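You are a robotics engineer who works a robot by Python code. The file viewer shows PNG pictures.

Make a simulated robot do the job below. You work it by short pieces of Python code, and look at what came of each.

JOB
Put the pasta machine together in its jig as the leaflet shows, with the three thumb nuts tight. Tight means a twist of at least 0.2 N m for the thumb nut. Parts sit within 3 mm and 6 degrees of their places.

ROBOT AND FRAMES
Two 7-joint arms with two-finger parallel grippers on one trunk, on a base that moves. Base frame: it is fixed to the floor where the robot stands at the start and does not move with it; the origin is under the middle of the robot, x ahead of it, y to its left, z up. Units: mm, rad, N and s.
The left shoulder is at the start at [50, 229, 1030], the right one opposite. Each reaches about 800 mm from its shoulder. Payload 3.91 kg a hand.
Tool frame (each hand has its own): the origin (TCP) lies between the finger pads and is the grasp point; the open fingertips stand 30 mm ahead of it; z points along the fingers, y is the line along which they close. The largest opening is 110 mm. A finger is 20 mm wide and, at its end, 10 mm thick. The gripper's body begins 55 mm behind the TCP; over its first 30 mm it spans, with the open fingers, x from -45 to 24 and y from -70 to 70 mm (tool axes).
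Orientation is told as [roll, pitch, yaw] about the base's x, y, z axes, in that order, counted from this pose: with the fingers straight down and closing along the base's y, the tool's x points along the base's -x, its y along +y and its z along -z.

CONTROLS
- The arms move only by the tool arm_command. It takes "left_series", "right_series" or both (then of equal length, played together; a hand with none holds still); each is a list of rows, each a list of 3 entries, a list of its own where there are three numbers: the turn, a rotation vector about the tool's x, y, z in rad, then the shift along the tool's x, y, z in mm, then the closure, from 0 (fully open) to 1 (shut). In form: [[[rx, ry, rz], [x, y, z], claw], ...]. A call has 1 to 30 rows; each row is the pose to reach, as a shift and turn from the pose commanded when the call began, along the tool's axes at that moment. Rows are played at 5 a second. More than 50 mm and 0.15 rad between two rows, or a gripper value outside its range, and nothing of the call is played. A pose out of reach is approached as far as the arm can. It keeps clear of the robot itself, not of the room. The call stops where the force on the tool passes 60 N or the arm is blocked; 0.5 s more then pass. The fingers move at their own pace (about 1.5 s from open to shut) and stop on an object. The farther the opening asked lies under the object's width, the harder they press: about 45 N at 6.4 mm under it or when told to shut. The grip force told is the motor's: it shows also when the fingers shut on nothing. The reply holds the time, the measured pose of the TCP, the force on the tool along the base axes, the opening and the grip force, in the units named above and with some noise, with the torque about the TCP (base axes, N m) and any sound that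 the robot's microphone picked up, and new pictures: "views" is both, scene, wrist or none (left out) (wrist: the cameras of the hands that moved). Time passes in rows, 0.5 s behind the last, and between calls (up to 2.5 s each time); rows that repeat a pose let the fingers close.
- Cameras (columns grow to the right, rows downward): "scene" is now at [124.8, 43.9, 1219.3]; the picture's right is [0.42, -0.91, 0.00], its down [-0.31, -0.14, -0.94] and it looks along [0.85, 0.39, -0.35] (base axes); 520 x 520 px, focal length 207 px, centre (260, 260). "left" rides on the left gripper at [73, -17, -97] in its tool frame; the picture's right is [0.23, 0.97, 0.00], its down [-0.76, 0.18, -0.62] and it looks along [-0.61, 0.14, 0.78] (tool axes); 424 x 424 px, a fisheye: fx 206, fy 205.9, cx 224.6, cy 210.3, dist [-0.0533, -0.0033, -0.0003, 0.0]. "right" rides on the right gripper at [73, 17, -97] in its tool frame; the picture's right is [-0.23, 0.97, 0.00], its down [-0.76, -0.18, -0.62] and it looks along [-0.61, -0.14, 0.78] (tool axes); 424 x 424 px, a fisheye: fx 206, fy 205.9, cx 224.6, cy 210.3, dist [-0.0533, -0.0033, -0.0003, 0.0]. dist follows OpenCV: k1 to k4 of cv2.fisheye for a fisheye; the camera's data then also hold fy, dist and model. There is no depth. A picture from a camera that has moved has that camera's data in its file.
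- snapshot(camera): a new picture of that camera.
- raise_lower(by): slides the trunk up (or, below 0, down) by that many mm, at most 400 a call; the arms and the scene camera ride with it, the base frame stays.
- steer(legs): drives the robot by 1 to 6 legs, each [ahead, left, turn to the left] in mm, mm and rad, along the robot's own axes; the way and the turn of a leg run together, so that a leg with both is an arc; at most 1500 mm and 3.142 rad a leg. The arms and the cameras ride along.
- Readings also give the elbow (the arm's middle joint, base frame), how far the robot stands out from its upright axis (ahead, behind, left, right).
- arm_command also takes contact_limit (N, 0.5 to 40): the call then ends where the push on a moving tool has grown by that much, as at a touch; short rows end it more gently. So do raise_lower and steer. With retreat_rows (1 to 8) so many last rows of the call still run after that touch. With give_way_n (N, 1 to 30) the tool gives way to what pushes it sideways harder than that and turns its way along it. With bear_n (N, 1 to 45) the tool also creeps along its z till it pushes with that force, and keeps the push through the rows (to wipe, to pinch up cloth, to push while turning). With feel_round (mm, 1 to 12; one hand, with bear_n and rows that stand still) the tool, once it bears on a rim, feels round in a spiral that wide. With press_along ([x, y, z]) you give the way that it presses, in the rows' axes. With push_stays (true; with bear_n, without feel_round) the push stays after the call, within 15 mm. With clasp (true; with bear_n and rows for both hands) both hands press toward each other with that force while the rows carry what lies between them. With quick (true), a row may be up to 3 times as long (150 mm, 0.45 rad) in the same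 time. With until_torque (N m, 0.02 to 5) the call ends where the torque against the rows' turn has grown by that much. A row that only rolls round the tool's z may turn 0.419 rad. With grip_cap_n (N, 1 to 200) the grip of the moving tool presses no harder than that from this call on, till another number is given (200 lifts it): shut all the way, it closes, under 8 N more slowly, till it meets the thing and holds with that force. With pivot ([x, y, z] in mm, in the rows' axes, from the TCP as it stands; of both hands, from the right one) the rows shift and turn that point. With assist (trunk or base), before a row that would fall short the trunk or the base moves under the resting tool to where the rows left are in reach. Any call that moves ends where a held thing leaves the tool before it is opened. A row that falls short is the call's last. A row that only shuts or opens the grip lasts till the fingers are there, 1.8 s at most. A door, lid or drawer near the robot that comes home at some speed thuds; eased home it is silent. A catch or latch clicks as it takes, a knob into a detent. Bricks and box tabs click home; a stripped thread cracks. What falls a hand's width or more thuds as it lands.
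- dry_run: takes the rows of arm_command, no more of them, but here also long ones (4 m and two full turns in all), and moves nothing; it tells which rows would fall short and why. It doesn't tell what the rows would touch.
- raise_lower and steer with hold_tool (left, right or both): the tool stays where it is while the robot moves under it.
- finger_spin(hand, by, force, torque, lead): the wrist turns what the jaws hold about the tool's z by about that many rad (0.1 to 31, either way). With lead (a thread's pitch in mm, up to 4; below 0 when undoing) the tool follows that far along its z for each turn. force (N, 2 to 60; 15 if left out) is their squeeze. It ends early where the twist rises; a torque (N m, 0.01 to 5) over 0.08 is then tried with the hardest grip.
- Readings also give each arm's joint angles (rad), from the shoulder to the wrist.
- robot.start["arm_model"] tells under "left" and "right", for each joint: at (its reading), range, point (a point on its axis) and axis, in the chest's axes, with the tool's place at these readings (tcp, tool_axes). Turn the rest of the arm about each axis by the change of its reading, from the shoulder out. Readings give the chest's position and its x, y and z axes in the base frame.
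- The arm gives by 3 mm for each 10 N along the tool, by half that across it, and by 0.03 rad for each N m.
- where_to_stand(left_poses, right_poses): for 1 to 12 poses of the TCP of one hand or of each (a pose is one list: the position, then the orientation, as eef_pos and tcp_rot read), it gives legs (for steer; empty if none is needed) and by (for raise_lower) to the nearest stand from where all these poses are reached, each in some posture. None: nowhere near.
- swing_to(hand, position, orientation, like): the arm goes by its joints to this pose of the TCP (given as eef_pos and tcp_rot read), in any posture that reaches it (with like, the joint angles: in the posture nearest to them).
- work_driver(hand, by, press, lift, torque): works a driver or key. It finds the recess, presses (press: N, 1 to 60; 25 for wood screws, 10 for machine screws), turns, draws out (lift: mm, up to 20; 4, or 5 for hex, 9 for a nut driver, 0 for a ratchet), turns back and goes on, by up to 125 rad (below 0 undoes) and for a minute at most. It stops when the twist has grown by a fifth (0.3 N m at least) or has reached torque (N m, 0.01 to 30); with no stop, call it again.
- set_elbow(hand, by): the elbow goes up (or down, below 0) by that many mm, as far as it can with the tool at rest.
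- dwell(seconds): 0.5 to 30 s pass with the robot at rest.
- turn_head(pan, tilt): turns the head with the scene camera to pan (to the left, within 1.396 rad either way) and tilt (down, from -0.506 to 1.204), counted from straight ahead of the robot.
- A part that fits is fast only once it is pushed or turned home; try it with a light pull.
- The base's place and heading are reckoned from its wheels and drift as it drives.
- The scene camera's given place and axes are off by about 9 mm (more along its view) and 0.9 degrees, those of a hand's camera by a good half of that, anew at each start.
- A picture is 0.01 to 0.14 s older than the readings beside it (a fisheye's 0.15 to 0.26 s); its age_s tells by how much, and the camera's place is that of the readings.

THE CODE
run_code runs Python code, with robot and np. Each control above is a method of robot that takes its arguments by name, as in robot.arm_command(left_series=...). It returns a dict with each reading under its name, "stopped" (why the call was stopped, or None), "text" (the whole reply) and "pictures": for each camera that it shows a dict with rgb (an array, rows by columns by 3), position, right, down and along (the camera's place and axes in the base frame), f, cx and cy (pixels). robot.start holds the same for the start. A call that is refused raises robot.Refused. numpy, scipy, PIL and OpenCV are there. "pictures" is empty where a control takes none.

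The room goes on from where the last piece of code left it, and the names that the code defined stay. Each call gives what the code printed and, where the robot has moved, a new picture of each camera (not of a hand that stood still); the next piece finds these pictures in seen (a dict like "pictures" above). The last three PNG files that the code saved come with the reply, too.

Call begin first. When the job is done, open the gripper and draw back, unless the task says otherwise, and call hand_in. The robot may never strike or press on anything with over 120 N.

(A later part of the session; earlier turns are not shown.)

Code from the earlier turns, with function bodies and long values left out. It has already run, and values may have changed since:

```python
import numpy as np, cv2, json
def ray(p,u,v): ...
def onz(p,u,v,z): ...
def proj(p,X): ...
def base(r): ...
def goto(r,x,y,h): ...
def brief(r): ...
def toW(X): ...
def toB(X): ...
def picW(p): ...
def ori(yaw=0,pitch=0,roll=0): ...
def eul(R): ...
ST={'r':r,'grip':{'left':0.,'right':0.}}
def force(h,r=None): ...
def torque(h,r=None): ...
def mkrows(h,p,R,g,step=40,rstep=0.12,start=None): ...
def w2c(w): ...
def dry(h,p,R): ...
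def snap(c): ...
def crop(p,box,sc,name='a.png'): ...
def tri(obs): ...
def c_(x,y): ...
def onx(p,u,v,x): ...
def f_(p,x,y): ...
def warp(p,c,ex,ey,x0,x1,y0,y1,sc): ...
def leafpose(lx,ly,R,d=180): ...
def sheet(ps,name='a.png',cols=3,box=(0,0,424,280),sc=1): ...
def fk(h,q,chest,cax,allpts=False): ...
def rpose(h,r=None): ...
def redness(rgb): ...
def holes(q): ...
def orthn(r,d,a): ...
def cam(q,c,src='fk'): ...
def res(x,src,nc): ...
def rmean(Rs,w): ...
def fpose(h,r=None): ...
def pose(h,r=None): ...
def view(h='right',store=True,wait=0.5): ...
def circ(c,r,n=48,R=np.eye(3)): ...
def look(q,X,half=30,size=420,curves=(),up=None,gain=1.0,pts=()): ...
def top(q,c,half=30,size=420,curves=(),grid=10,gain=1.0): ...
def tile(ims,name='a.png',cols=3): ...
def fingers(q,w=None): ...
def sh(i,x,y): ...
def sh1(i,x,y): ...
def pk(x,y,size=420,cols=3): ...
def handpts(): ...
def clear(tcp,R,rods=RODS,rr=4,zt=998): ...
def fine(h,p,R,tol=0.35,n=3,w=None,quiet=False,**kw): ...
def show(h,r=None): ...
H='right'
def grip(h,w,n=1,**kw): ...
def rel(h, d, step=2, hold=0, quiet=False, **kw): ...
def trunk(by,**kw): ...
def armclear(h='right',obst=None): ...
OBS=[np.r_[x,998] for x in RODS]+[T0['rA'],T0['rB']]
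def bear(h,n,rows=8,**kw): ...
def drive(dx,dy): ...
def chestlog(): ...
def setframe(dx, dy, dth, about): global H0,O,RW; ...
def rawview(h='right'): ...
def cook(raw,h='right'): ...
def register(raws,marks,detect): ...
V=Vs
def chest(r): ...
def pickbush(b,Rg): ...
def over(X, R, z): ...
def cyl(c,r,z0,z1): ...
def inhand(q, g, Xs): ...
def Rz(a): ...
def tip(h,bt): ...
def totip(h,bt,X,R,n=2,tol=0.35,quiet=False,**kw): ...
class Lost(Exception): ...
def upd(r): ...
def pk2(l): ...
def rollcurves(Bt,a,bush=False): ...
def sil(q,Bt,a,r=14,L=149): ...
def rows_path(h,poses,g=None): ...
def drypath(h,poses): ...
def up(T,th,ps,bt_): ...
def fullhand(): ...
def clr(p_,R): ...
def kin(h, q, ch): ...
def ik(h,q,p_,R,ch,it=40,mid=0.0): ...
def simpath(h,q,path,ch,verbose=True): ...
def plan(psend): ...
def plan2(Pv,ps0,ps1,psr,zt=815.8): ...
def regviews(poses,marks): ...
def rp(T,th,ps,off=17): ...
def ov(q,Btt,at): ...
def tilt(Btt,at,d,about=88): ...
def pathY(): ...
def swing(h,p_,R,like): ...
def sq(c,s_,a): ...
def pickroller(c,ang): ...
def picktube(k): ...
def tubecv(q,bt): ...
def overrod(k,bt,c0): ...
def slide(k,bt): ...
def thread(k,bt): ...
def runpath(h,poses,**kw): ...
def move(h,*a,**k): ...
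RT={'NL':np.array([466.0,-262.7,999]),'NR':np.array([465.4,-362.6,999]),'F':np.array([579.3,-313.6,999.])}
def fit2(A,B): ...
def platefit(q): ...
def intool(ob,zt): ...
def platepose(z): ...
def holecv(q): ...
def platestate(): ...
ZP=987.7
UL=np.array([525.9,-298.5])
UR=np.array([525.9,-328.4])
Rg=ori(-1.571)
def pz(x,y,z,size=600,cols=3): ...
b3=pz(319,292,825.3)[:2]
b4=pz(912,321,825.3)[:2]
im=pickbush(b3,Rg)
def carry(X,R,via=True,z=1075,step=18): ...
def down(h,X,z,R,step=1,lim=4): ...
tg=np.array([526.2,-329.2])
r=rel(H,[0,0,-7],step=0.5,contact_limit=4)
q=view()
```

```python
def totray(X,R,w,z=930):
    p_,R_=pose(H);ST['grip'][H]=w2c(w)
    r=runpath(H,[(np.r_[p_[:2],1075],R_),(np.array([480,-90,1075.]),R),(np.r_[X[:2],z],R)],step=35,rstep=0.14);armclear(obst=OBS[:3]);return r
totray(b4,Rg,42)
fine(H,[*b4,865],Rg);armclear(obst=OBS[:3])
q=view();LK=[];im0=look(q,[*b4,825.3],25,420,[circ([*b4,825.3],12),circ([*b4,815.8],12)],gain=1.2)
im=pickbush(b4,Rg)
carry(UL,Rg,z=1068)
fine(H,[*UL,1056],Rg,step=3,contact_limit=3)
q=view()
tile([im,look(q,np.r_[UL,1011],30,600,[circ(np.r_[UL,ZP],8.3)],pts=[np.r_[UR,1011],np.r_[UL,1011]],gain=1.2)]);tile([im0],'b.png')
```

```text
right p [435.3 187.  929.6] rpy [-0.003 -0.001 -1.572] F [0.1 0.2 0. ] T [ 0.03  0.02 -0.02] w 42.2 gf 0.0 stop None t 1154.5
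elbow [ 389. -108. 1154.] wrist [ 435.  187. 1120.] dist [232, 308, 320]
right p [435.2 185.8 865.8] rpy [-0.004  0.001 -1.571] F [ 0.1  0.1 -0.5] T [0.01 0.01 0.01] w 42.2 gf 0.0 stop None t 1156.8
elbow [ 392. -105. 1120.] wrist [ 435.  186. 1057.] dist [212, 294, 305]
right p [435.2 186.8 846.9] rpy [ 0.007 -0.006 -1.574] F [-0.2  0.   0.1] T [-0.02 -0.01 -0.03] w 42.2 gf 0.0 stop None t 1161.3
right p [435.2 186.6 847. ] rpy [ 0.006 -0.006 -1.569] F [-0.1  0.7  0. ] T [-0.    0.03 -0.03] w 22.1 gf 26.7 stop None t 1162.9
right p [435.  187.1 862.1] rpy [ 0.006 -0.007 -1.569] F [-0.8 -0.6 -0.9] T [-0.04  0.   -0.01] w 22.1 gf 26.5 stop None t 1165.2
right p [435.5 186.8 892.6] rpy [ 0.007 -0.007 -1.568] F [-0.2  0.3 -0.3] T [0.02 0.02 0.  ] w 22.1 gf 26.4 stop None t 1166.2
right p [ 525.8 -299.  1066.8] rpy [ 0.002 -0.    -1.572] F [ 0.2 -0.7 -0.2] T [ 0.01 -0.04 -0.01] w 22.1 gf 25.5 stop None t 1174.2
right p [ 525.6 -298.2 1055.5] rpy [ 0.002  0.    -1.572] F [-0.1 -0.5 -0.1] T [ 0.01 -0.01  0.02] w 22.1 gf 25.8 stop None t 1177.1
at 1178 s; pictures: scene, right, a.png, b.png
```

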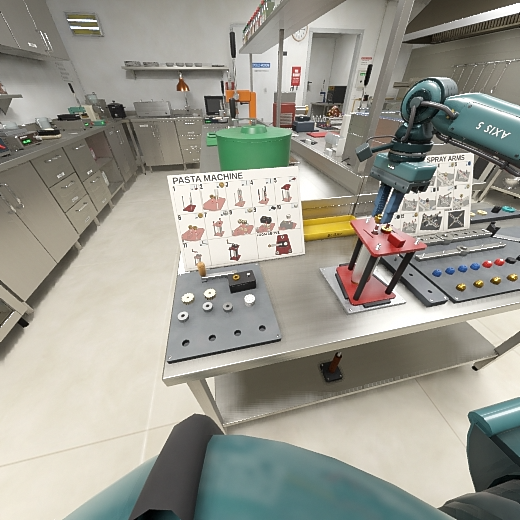

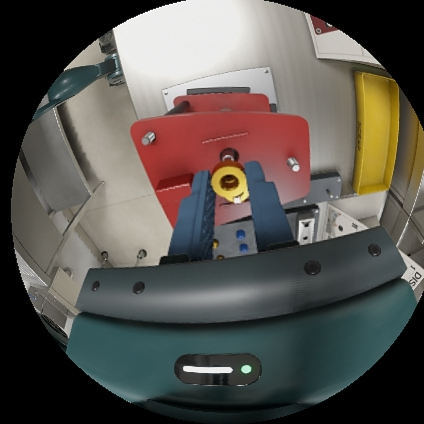

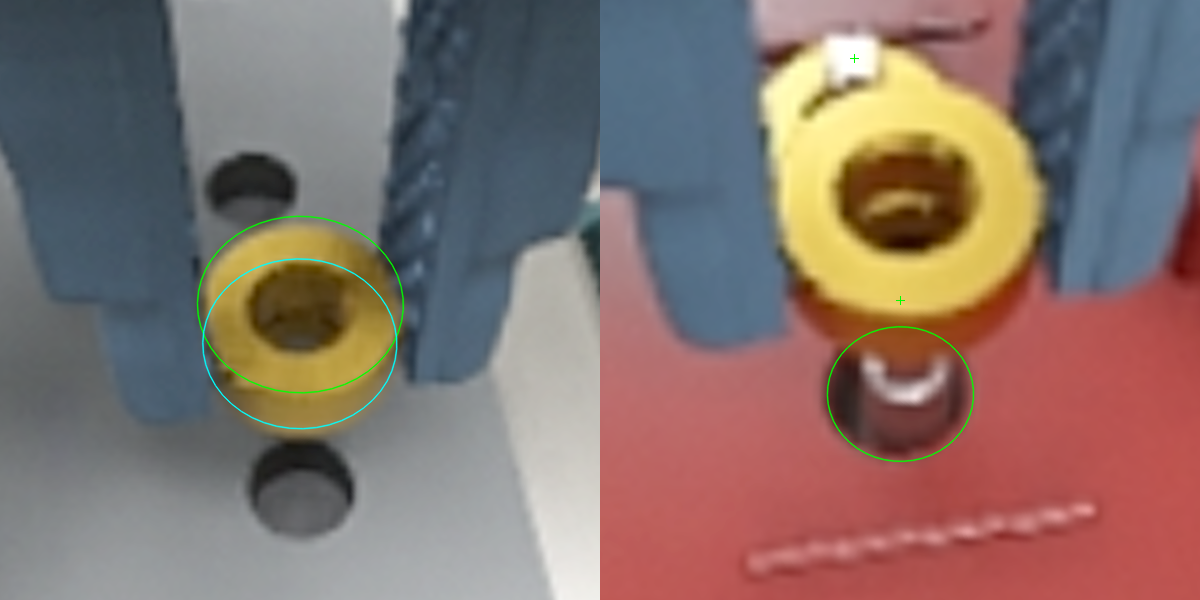

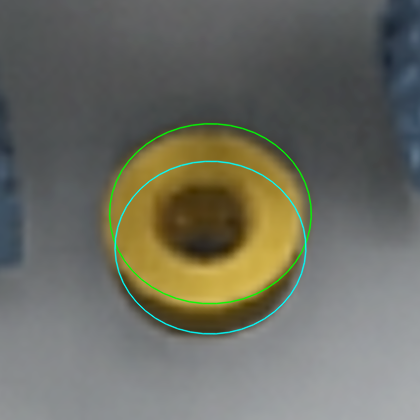

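```python
fine(H,[525.6,-298.7,1052],Rg,step=2,contact_limit=3)
r=down(H,[525.6,-298.8],1031,Rg)
if not r['stopped']: r=down(H,[526.2,-299.6],1028,Rg,0.7)
if not r['stopped']: r=down(H,[526.2,-299.6],1014,Rg,0.7)
bear(H,8,5)
```

```text
right p [ 525.7 -299.3 1052.2] rpy [ 0.001 -0.    -1.571] F [-0.8  0.9  0. ] T [-0.01 -0.   -0.02] w 22.1 gf 26.2 stop None t 1180.3
right p [ 526.4 -298.5 1030.6] rpy [ 0.001 -0.001 -1.57 ] F [-0.1  0.1 -0.2] T [-0.05  0.    0.  ] w 22.1 gf 26.2 stop None t 1185.0
right p [ 525.8 -300.1 1028.7] rpy [-0.    -0.001 -1.57 ] F [-0.3  1.1  0.1] T [ 0.03 -0.04  0.03] w 22.1 gf 26.4 stop None t 1186.4
right p [ 526.4 -299.6 1019.1] rpy [ 0.001 -0.001 -1.57 ] F [-0.3 -0.5  0.7] T [-0.01  0.01  0.01] w 22.1 gf 25.9 stop stopped in row 19 (right hand): the force on the tool changed by as much as was asked; the commanded pose now lies on the row's line, as far along as the tool got t 1190.7
    ["stopped in row 19 (right hand): the force on the tool changed by as much as was asked; the commanded pose now lies on the row's line, as far along as the tool got"]
right p [ 526.8 -298.9 1017.9] rpy [ 0.005 -0.003 -1.571] F [ 0.1 -1.   7.3] T [-0.04 -0.02  0.06] w 22.1 gf 25.8 stop None t 1191.8
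at 1192 s; pictures: scene, right
```

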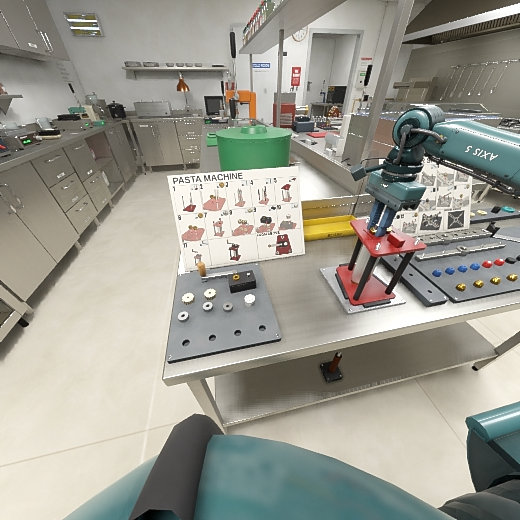

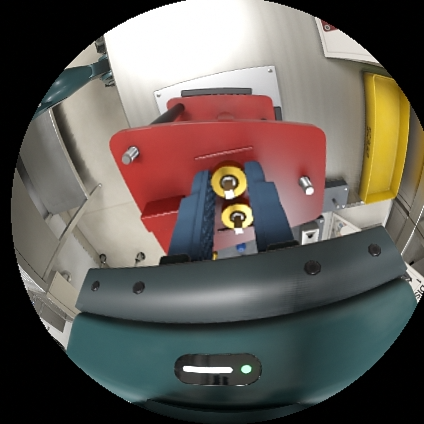

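```python
rel(H,[0,0,2],step=1,quiet=True)
grip(H,32,2)
rel(H,[0,0,50],step=6)
K0=[view()]
move(H,[480,-300,1080],ori(-0.5,-0.3),w=110,rstep=0.145,quiet=True)
move(H,[500,-320,1055],ori(0,-0.8),rstep=0.145,quiet=True);K0.append(view())
LK=[]
cv=[circ(np.r_[U_,z],12) for U_ in(UL,UR) for z in(997.2,ZP)]
tile([look(q,[525,-313,997],36,640,cv,gain=1.1) for q in K0]+[look(K0[1],[500,-313,990],75,640),look(K0[1],[525,-313,997],36,640,gain=1.2)],cols=2)
```

```text
right p [ 526.3 -299.  1018.5] rpy [ 0.001 -0.    -1.57 ] F [-0.7 -0.1  1.1] T [-0.02  0.   -0.04] w 32.2 gf 0.1 stop None t 1194.1
right p [ 526.6 -298.9 1068.3] rpy [ 0.003 -0.    -1.571] F [1.7 0.1 0.2] T [-0.    0.03  0.  ] w 32.2 gf 0.1 stop None t 1196.3
at 1200 s; pictures: scene, right, a.png
```

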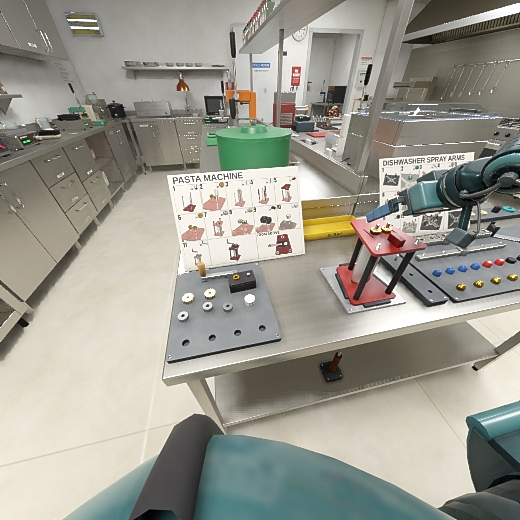

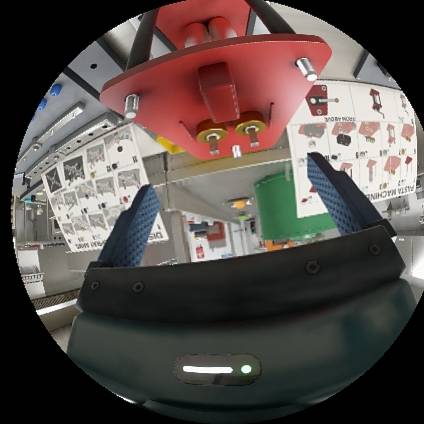

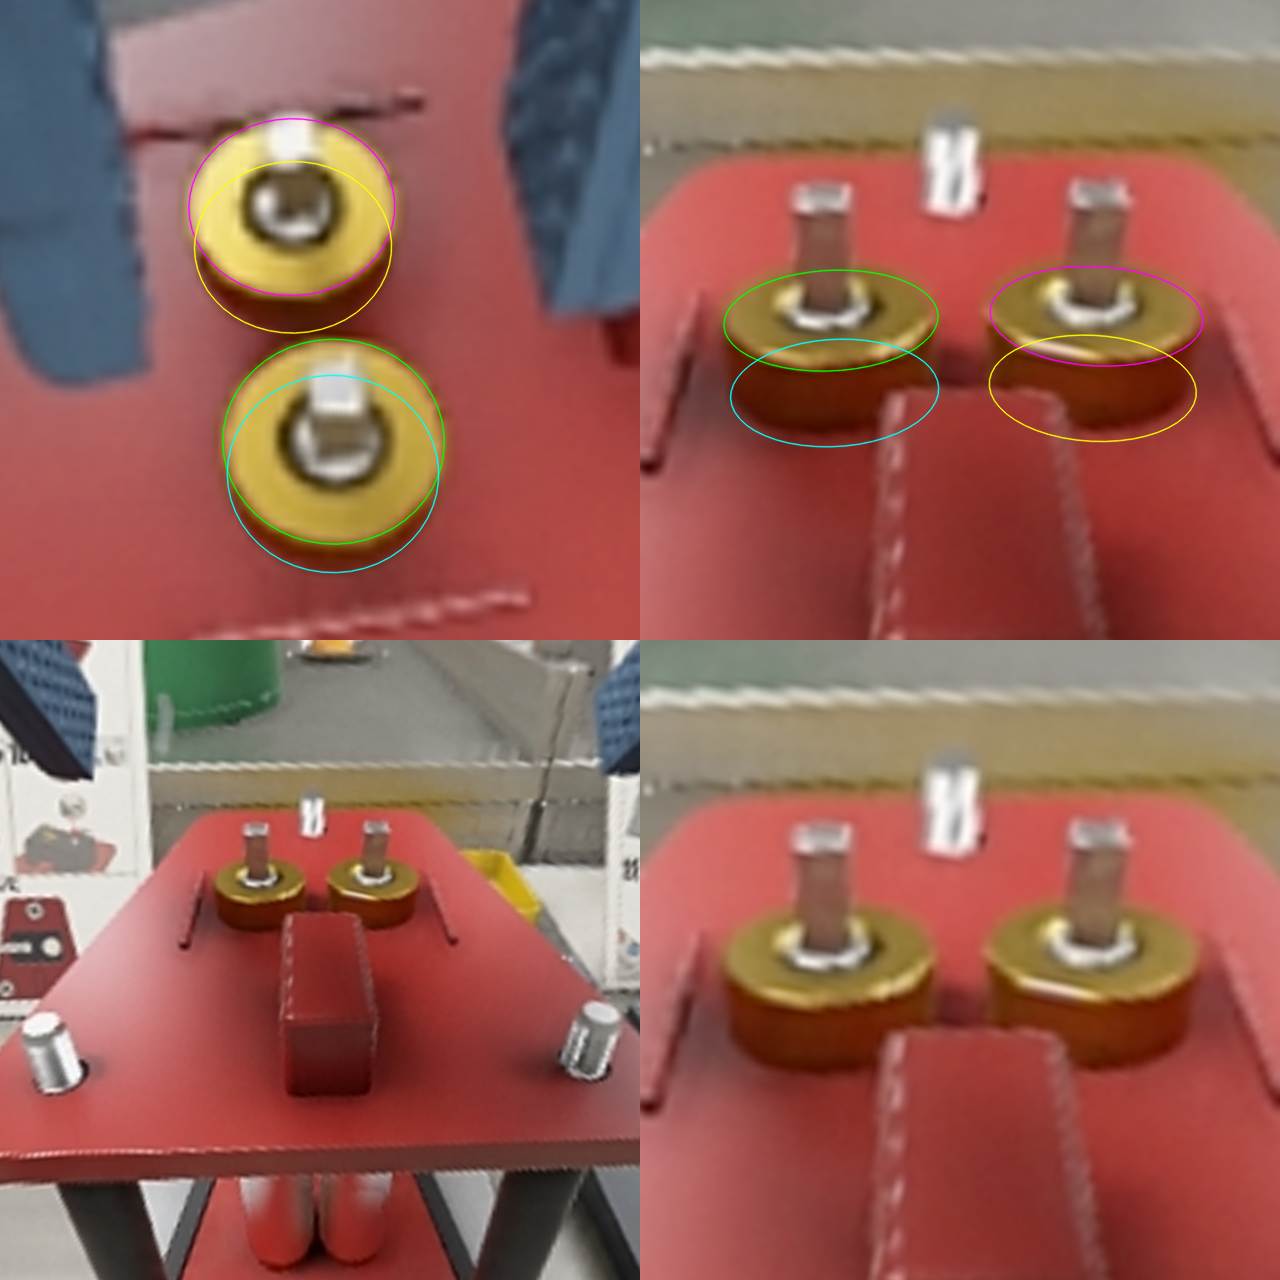

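```python
move(H,[480,-290,1090],ori(-0.4,-0.2),rstep=0.145,quiet=True)
totray([500,20],ori(-1.57),110)
M0=[]
for p_,R_ in [([510,20,885],ori(-1.57)),([515,90,885],ori(-1.57)),([470,130,890],ori(-3.0)),([520,160,890],ori(-2.9)),([560,60,895],ori(-1.57,0)),([560,140,900],ori(-0.2,-0.1)),([560,70,900],ori(0,-0.25))]:
    d=dry(H,p_,R_)['text']
    if not d.startswith('every'): print(p_,d[:150]);continue
    p0_,R0_=pose(H)
    move(H,np.r_[p0_[:2],950],R0_,quiet=True);move(H,np.r_[p_[:2],950],R_,rstep=0.145,quiet=True)
    move(H,p_,R_,step=15,quiet=True,contact_limit=4);M0.append(view());armclear(obst=OBS[:3])
LK=[];tile([top(q,[555,110,828],105,630,grid=10) for q in M0[:4]],'a.png',2);tile([top(q,[575,90,828],105,630,grid=10) for q in M0[4:]],'b.png',2)
```

```text
right p [499.7  19.7 928.1] rpy [-0.004 -0.002 -1.574] F [1.1 0.4 0. ] T [-0.   -0.02  0.  ] w 109.5 gf 0.0 stop None t 1205.5
elbow [ 370. -250. 1143.] wrist [ 500.   20. 1118.] dist [169, 207, 258]
elbow [ 374. -244. 1124.] wrist [ 511.   20. 1077.] dist [150, 196, 245]
elbow [ 390. -181. 1123.] wrist [ 516.   88. 1076.] dist [167, 233, 262]
elbow [ 391. -153. 1144.] wrist [ 468.  131. 1080.] dist [197, 266, 287]
elbow [ 392. -108. 1131.] wrist [ 519.  160. 1083.] dist [216, 296, 308]
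elbow [ 390. -183. 1121.] wrist [ 562.   61. 1085.] dist [164, 230, 260]
elbow [ 393. -116. 1121.] wrist [ 541.  144. 1090.] dist [204, 285, 298]
elbow [ 386. -201. 1129.] wrist [ 511.   69. 1084.] dist [165, 223, 259]
at 1244 s; pictures: scene, right, a.png, b.png
```

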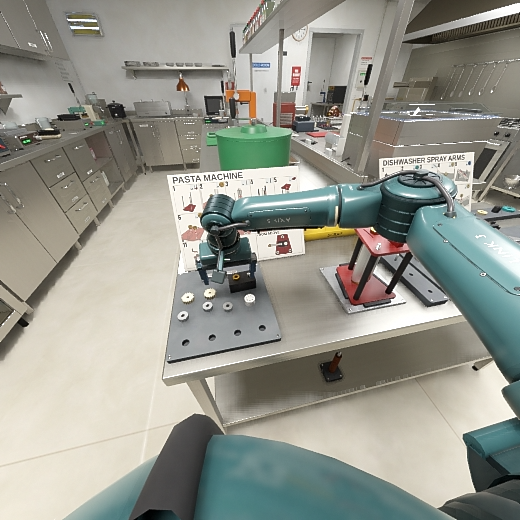

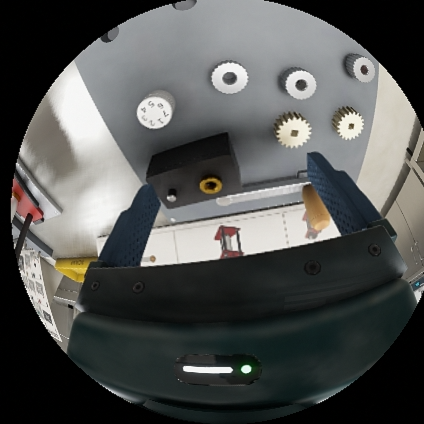

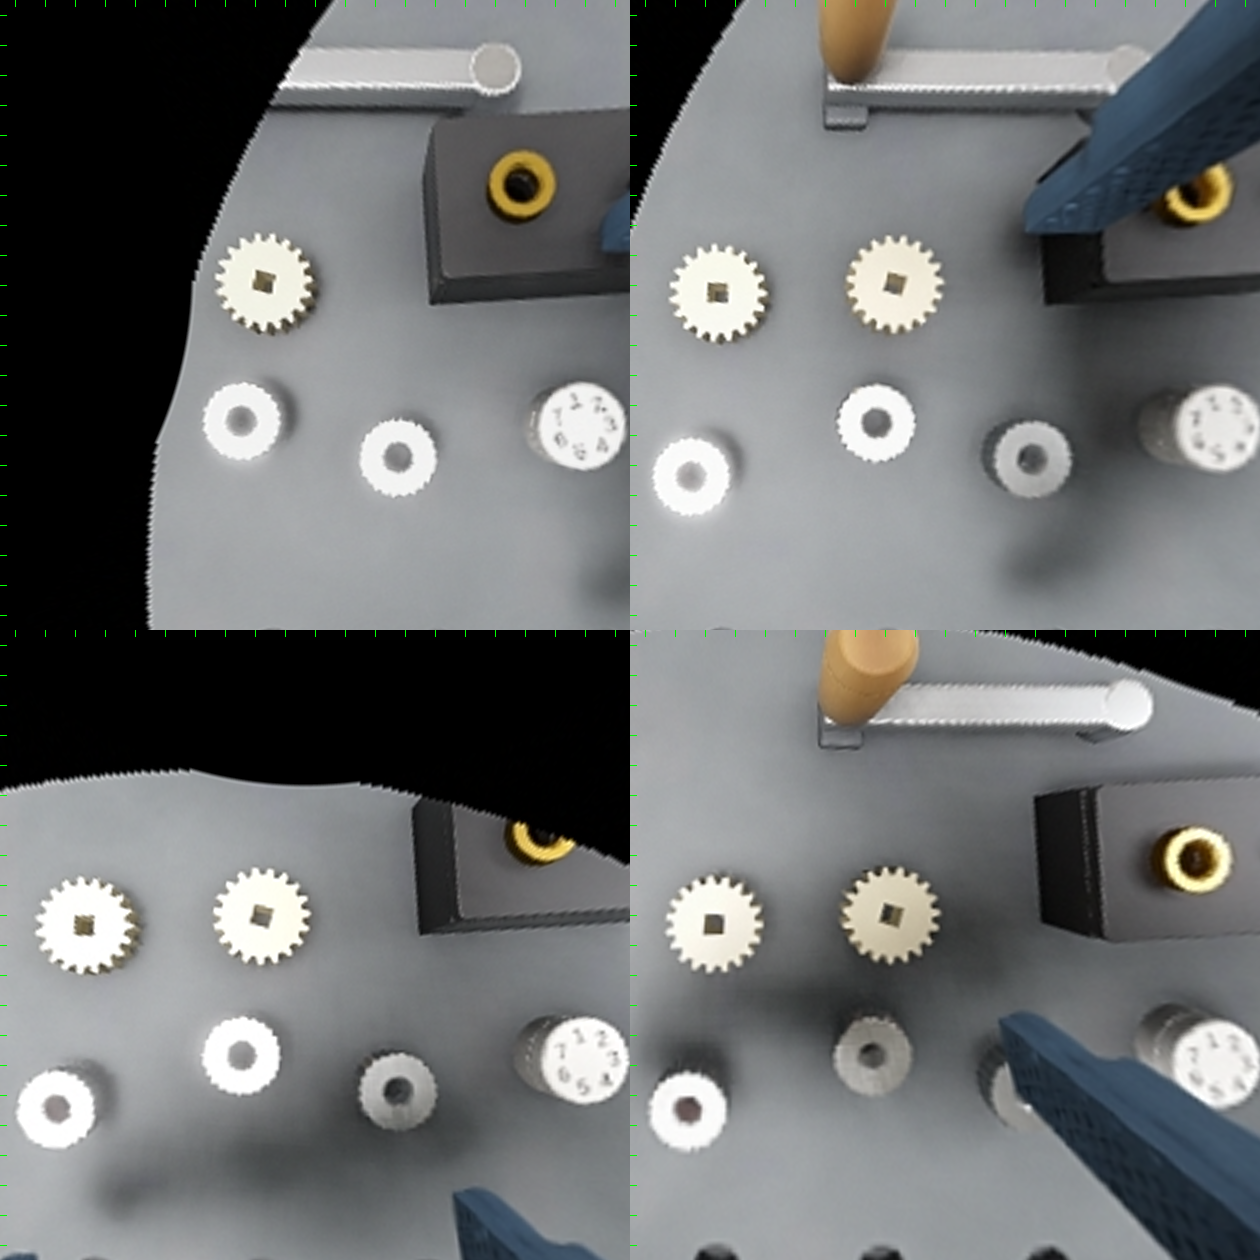

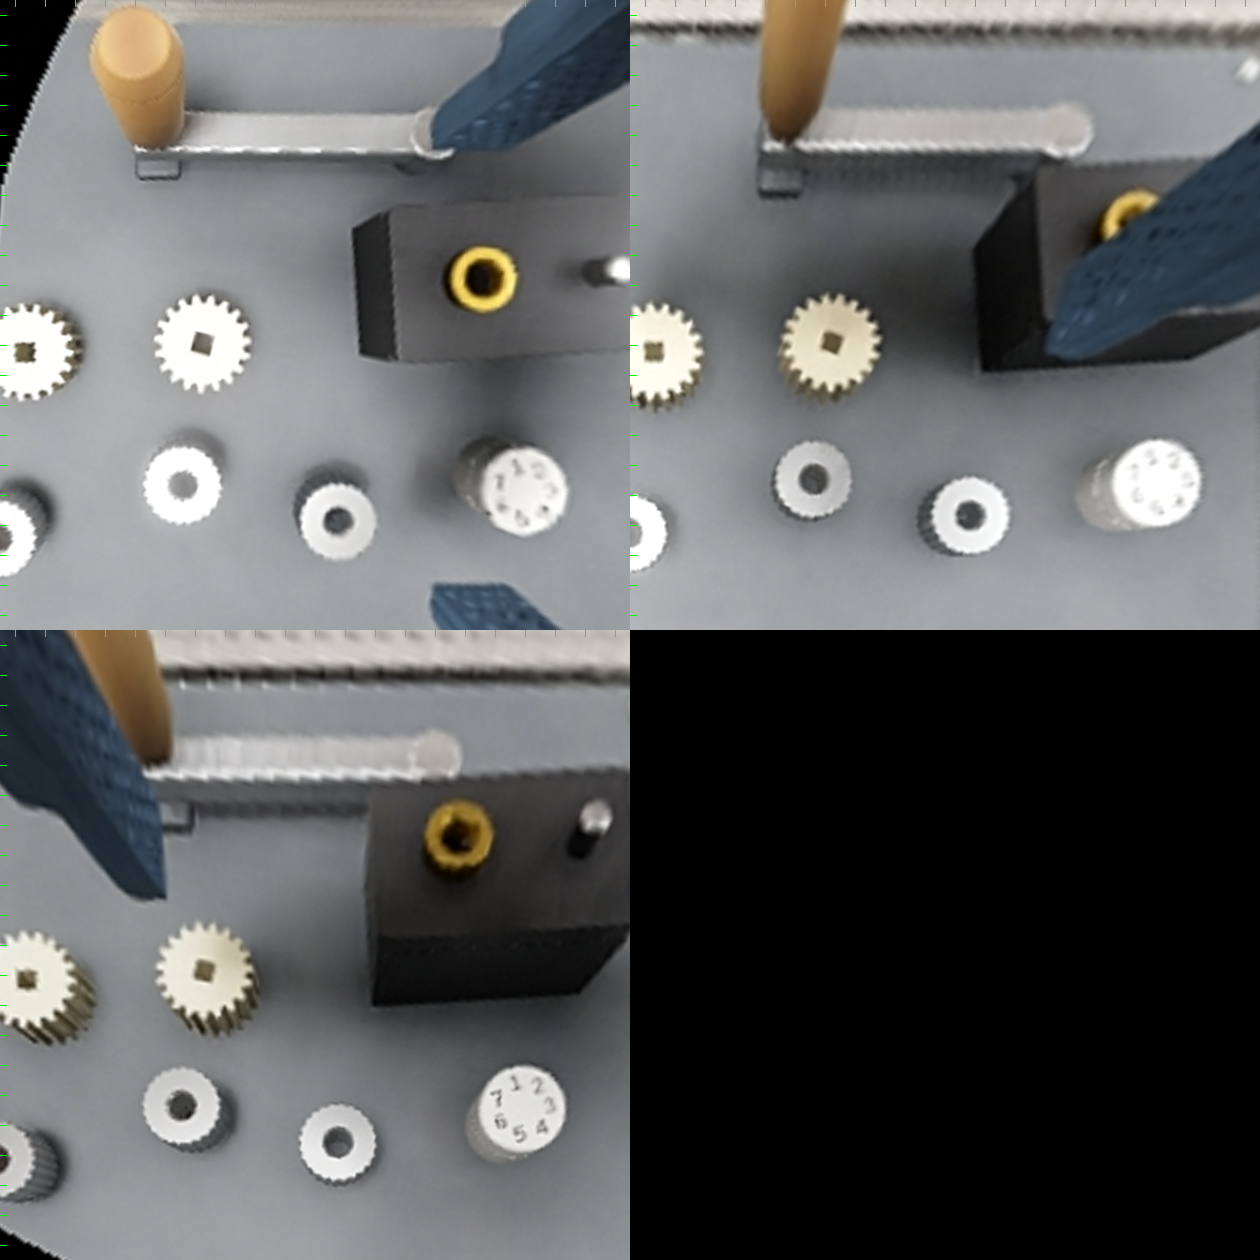

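```python
LM=list(LK)
def pm(t,x,y): return LM[t](x%630,y%630)
D=dict(n1=[(0,398,457),(1,1033,458),(2,398,1090),(4,338,520),(5,970,515),(6,338,1143)],
n2=[(0,241,420),(1,876,423),(2,241,1054),(3,872,1054),(4,182,484),(5,812,479),(6,181,1104)],
n3=[(1,691,476),(2,56,1108),(3,688,1110),(4,2,538)],
g1=[(0,264,282),(1,895,284),(2,261,915),(3,891,914),(4,202,343),(5,831,342),(6,204,970)],
g2=[(1,718,292),(2,84,926),(3,714,923),(4,25,352),(5,654,352),(6,26,979)],
knob=[(0,582,425),(1,1220,428),(2,586,1059),(3,1218,1065),(4,525,490),(5,1158,482),(6,523,1108)],
sock=[(0,521,183),(3,1196,859),(4,482,279),(6,458,835)],stud=[(4,622,270),(6,595,818)],
hub=[(0,494,68),(3,1128,704),(5,1067,129),(6,437,753)],htop=[(3,878,643),(4,135,43)],
cnl=[(0,441,277),(1,1104,281),(2,456,922),(3,1104,939),(4,398,360),(6,382,938)],cfl=[(0,436,121),(3,1100,786),(4,393,208),(5,1038,168)],
cnlb=[(0,430,303),(1,1045,303),(2,420,934),(3,1042,921),(4,360,355),(5,981,370),(6,372,1005)],cnrb=[(5,1190,359),(6,578,992)])
PT={}
for n,l in D.items():
    X,e=tri([pm(*t) for t in l]);PT[n]=X;print(n,X.round(1),e)
```

```text
n1 [507.8  82.7 830.9] [0.5, 0.7, 0.9, 0.5, 0.5, 0.8]
n2 [519.8 134.2 830.9] [0.6, 1.3, 1.1, 0.8, 0.2, 0.9, 1.5]
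n3 [501.4 194.6 830. ] [0.7, 1.0, 0.8, 0.9]
g1 [565.6 127.5 828.3] [0.8, 1.0, 1.1, 0.8, 0.2, 0.7, 1.1]
g2 [562.4 186.4 828.6] [1.0, 1.4, 0.7, 0.4, 0.6, 0.9]
knob [518.2  23.6 833.6] [0.5, 0.5, 0.4, 0.6, 0.5, 0.4, 1.0]
sock [584.9  49.8 855.1] [0.8, 0.5, 0.6, 0.5]
stud [587.   13.9 857.8] [0.1, 0.0]
hub [634.9  50.8 830.7] [0.4, 0.4, 0.5, 0.9]
htop [634.  142.9 881.2] [1.3, 1.7]
cnl [561.2  70.5 848.2] [0.8, 0.4, 2.3, 0.4, 0.8, 1.9]
cfl [605.9  72.6 849. ] [0.8, 0.5, 0.2, 0.7]
cnlb [561.2  71.  816.7] [0.8, 0.2, 1.0, 0.4, 0.5, 0.8, 0.9]
cnrb [566.1  -3.7 816.3] [0.3, 0.4]
at 1244 s; pictures: none, as the robot has not moved
```

```python
ZN=830.7
def picknut(c,Rg):
    p0_,R0_=pose(H)
    move(H,np.r_[p0_[:2],max(950,p0_[2])],R0_,quiet=True);move(H,np.r_[c[:2],930],Rg,w=38,rstep=0.145,quiet=True)
    fine(H,[c[0],c[1],870],Rg,step=15,quiet=True)
    q=view();im=look(q,np.r_[c[:2],ZN],25,420,[circ(np.r_[c[:2],ZN],12.7),circ(np.r_[c[:2],ZN],4.5)],gain=0.9)
    r=fine(H,[c[0],c[1],849.7],Rg,step=2,contact_limit=4,tol=0.3);assert not r['stopped']
    grip(H,0,3,grip_cap_n=32);g=pose(H)
    rel(H,[0,0,40],step=5,quiet=True)
    nt=g[1].T@(np.r_[c[:2],ZN]-g[0]);print(nt);nt[1]=0
    q=view();X=q['tcp']+q['R']@nt
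    return nt,[im,look(q,X,25,420,[circ(X,12.7),circ(X,4.5)],gain=0.9)]
LK=[];nt,ims=picknut(PT['n1'],ori(-1.571))
Rs=ori(0.0)
carry(RT['F'],ori(-0.8),z=1070)
print(ST['r']['text'].split('allow')[1][:60])
fine(H,[*RT['F'][:2],1062],Rs,rstep=0.12);print(ST['r']['text'].split('allow')[1][:60])
q=view();tile(ims+[look(q,RT['F'],20,420,[circ(RT['F'],4),circ(np.r_[RT['F'][:2],ZP],4.6)])])
```

```text
right p [507.8  82.7 850.6] rpy [ 0.009 -0.002 -1.573] F [ 0.   0.5 -0.5] T [-0.03  0.03  0.  ] w 37.5 gf 0.1 stop None t 1255.8
right p [507.9  82.5 850. ] rpy [ 0.008 -0.002 -1.568] F [ 1.1 -0.3  0.7] T [-0.06  0.01 -0.03] w 24.8 gf 30.0 stop None t 1257.2
[ 0.26263115 -0.17370948 19.28039002]
right p [ 577.7 -314.  1069.3] rpy [-0.003  0.001 -0.802] F [-0.6 -0.1 -0.5] T [ 0.01 -0.01 -0.01] w 23.1 gf 26.6 stop None t 1266.3
 a turn about the tool's z of: [5.061, -0.873]
trunk travel 
right p [ 579.6 -313.1 1062.4] rpy [-0.001 -0.001 -0.001] F [-0.   0.8 -1.1] T [-0.03 -0.02 -0.01] w 23.1 gf 27.4 stop None t 1269.8
 a turn about the tool's z of: [5.934, 0.0]
trunk travel lef
at 1270 s; pictures: scene, right, a.png
```

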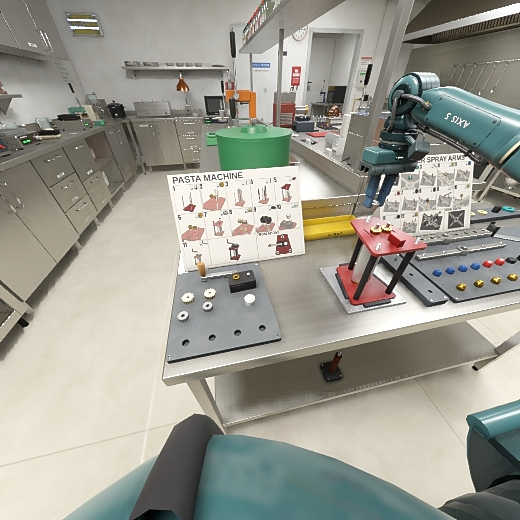

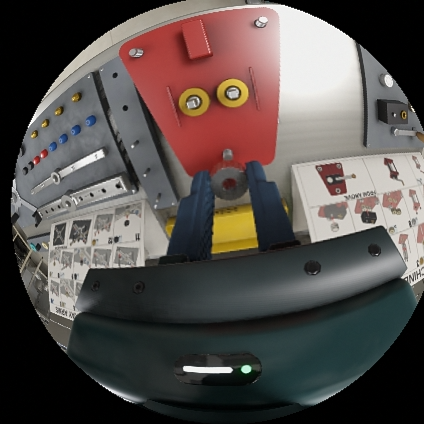

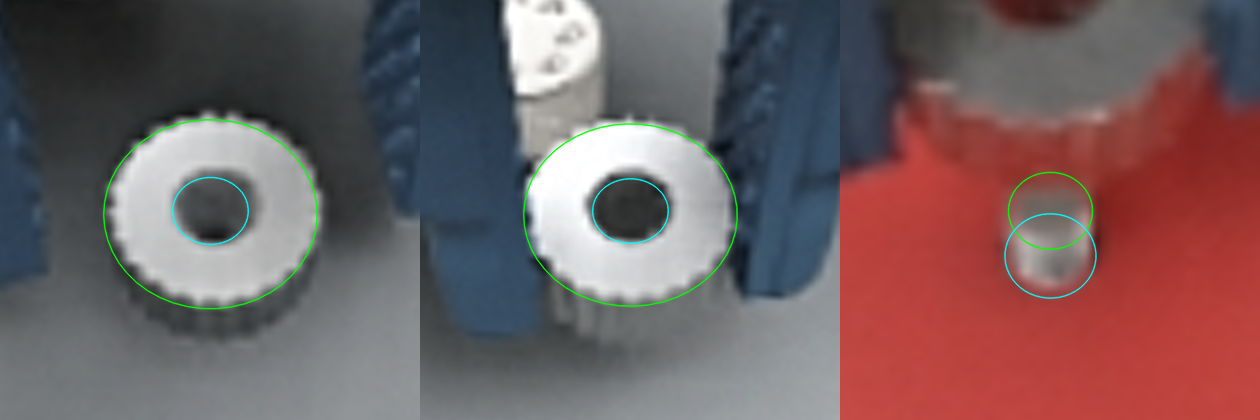

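```python
nt=np.array([-0.2,0,19.3]);nb=nt+[0,0,15]
X=q['tcp']+q['R']@nt;im=look(q,X,25,500,[circ(X,12.7),circ(X,4.5),circ(X-[0,0,15],12.7)],gain=1.2)
Rs=ori(-0.1)
tgt=np.array([579.0,-313.5])
totip(H,nb,[*tgt,1004],Rs,step=3,contact_limit=4,tol=0.3)
r=rel(H,[0,0,-10],step=0.5,contact_limit=4);print(tip(H,nb))
q=view();X=q['tcp']+q['R']@nt
tile([im,look(q,X,25,500,[circ(X,12.7),circ(X,4.5),circ(X-[0,0,15],12.7)],gain=1.2)])
```

```text
right p [ 578.9 -313.2 1038.7] rpy [-0.003  0.001 -0.097] F [ 0.2  0.1 -1.1] T [0.01 0.01 0.  ] w 23.1 gf 27.0 stop None t 1273.8
   tip [ 579.04 -313.31 1004.39]
right p [ 578.8 -313.  1035.4] rpy [-0.002 -0.    -0.096] F [ 0.5 -0.8  0.5] T [ 0.   -0.03  0.  ] w 23.1 gf 26.6 stop stopped in row 9 (right hand): the force on the tool changed by as much as was asked; the commanded pose now lies on the row's line, as far along as the tool got t 1276.0
    ["stopped in row 9 (right hand): the force on the tool changed by as much as was asked; the commanded pose now lies on the row's line, as far along as the tool got"]
[ 579.04648305 -313.06752634 1001.14425949]
at 1277 s; pictures: scene, right, a.png
```

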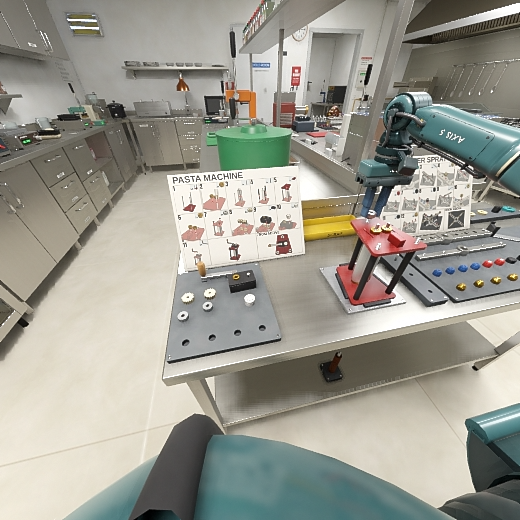

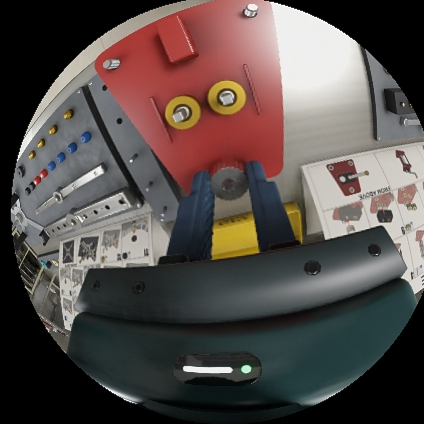

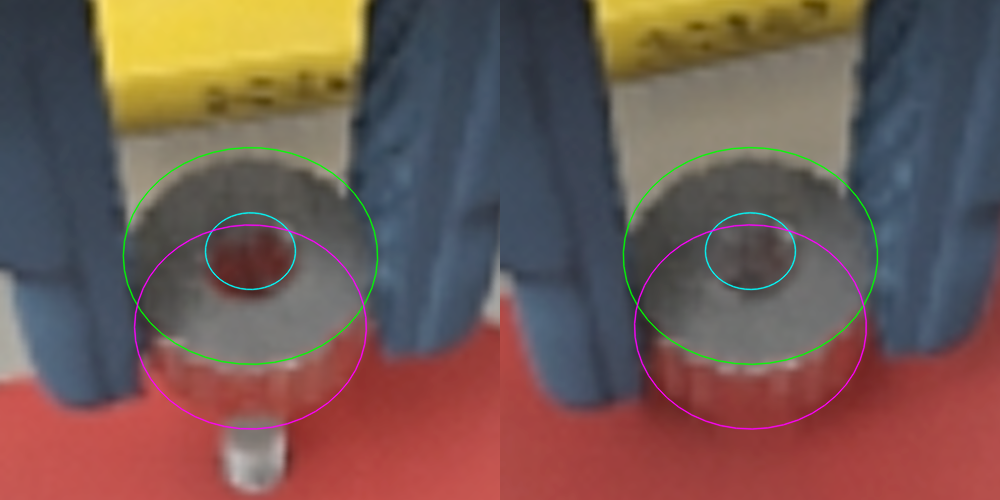

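```python
qa,qb,qc=V[-3],V[-2],V[-1]
ims=[]
for q_ in (qa,qb,qc):
    im=cv2.resize(q_['rgb'][150:215,195:265],None,fx=9,fy=9,interpolation=cv2.INTER_CUBIC)
    im=np.ascontiguousarray((255*(im/im.max())**(1.3 if q_ is qa else 0.8)).astype(np.uint8))
    for y in range(0,585,45): cv2.line(im,(0,y),(630,y),(0,255,0),1) if y%90==0 else None
    ims.append(im)
tile(ims,cols=2)
```

```text
at 1277 s; pictures: a.png
```

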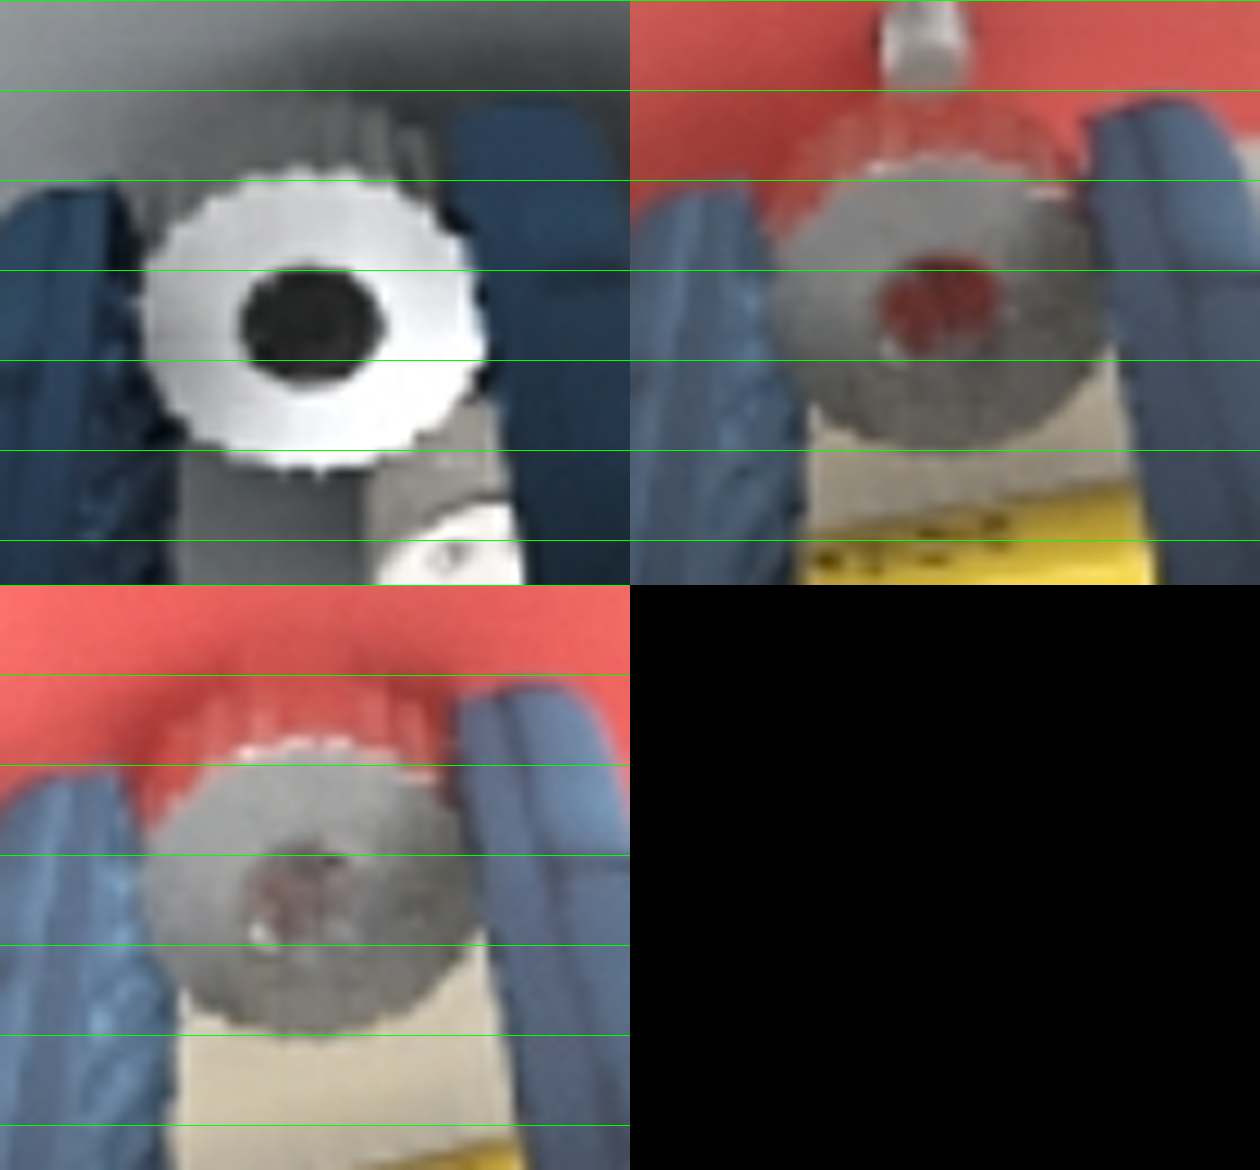

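```python
bear(H,5,5)
def roll(h,ang,per=0.3,dz=0.,**kw):
    n=int(np.ceil(abs(ang)/per));rows=[[[0,0,ang*i/n],[0,0,dz*i/n],ST['grip'][h]] for i in range(1,n+1)]
    r=upd(robot.arm_command(**{h+'_series':rows},**kw));show(h);return r
r=roll(H,5.3,bear_n=5,until_torque=0.15)
```

```text
right p [ 579.3 -313.3 1034.6] rpy [-0.001 -0.006 -0.097] F [ 2.1 -0.5  3.6] T [-0.02 -0.1   0.03] w 23.1 gf 26.9 stop None t 1277.7
right p [ 579.9 -312.7 1026.1] rpy [-0.003 -0.002  0.883] F [5.7 0.4 3.1] T [ 0.07 -0.16  0.02] w 23.1 gf 26.9 stop None t 1281.8
at 1282 s; pictures: scene, right
```

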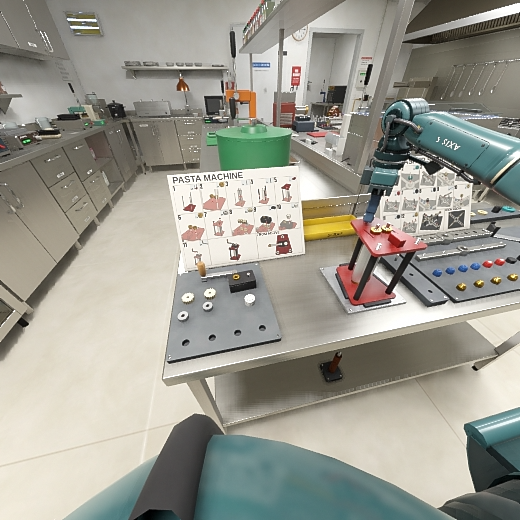

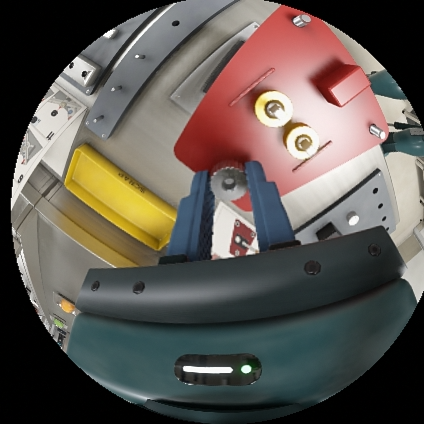

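```python
import inspect
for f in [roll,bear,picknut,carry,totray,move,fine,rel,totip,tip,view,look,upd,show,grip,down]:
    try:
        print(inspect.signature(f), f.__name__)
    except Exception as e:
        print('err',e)
show(H)
q=view()
from PIL import Image
Image.fromarray(q['rgb']).resize((848,848),Image.LANCZOS).save('cur.png')
s=snap('scene')
```

```text
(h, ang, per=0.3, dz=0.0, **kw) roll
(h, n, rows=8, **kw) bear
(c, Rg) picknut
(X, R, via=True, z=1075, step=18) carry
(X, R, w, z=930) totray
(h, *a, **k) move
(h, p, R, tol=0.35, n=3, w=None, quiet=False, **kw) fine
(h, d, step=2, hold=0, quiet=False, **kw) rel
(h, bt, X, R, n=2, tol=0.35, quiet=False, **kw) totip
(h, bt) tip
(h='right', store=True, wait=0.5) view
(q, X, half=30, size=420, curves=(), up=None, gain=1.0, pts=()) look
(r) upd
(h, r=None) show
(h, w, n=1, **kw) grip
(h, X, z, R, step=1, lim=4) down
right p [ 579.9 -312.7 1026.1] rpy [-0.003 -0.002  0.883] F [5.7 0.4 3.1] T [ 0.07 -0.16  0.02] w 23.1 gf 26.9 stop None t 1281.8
at 1282 s; pictures: scene, cur.png
```

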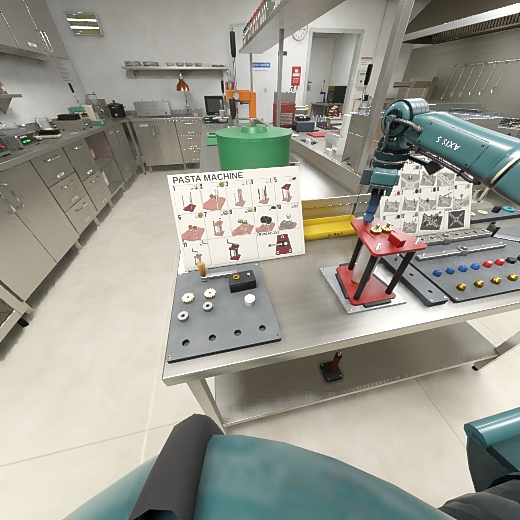

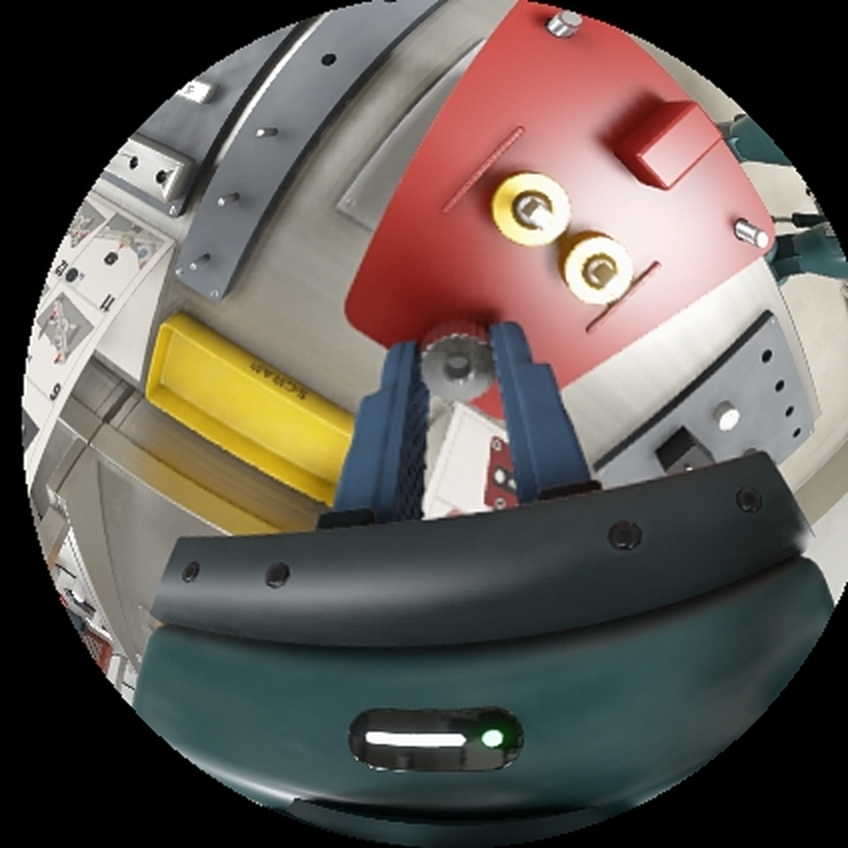

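```python
print(len(V))
for i in range(-8,0):
    print(i, np.round(V[i]['tcp'],1), V[i].keys() if i==-1 else '')
ims=[]
for i in range(-6,0):
    im=Image.fromarray(V[i]['rgb']).crop((190,140,270,220)).resize((400,400),Image.LANCZOS)
    ims.append(im)
W_=Image.new('RGB',(1200,800))
for k,im in enumerate(ims): W_.paste(im,((k%3)*400,(k//3)*400))
W_.save('cmp.png')
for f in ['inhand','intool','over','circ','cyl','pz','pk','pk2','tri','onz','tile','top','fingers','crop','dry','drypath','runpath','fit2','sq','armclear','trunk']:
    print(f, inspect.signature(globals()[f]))
```

```text
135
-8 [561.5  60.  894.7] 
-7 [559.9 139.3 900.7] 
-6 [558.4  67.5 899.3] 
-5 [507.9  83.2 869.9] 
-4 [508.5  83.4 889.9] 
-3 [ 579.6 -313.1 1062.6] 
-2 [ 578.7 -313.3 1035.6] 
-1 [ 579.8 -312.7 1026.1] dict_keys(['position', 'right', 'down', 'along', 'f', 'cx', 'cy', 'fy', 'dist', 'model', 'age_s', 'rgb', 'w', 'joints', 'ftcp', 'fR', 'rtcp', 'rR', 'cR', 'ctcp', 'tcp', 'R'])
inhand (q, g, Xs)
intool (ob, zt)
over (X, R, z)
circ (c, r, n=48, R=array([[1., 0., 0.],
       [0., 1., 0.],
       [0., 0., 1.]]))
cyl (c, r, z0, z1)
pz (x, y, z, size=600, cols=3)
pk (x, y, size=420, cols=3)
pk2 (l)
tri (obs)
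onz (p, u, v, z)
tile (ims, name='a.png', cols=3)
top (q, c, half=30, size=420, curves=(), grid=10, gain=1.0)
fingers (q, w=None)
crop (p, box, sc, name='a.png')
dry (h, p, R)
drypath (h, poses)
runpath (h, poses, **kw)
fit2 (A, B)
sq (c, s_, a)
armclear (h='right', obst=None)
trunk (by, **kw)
at 1282 s; pictures: cmp.png
```

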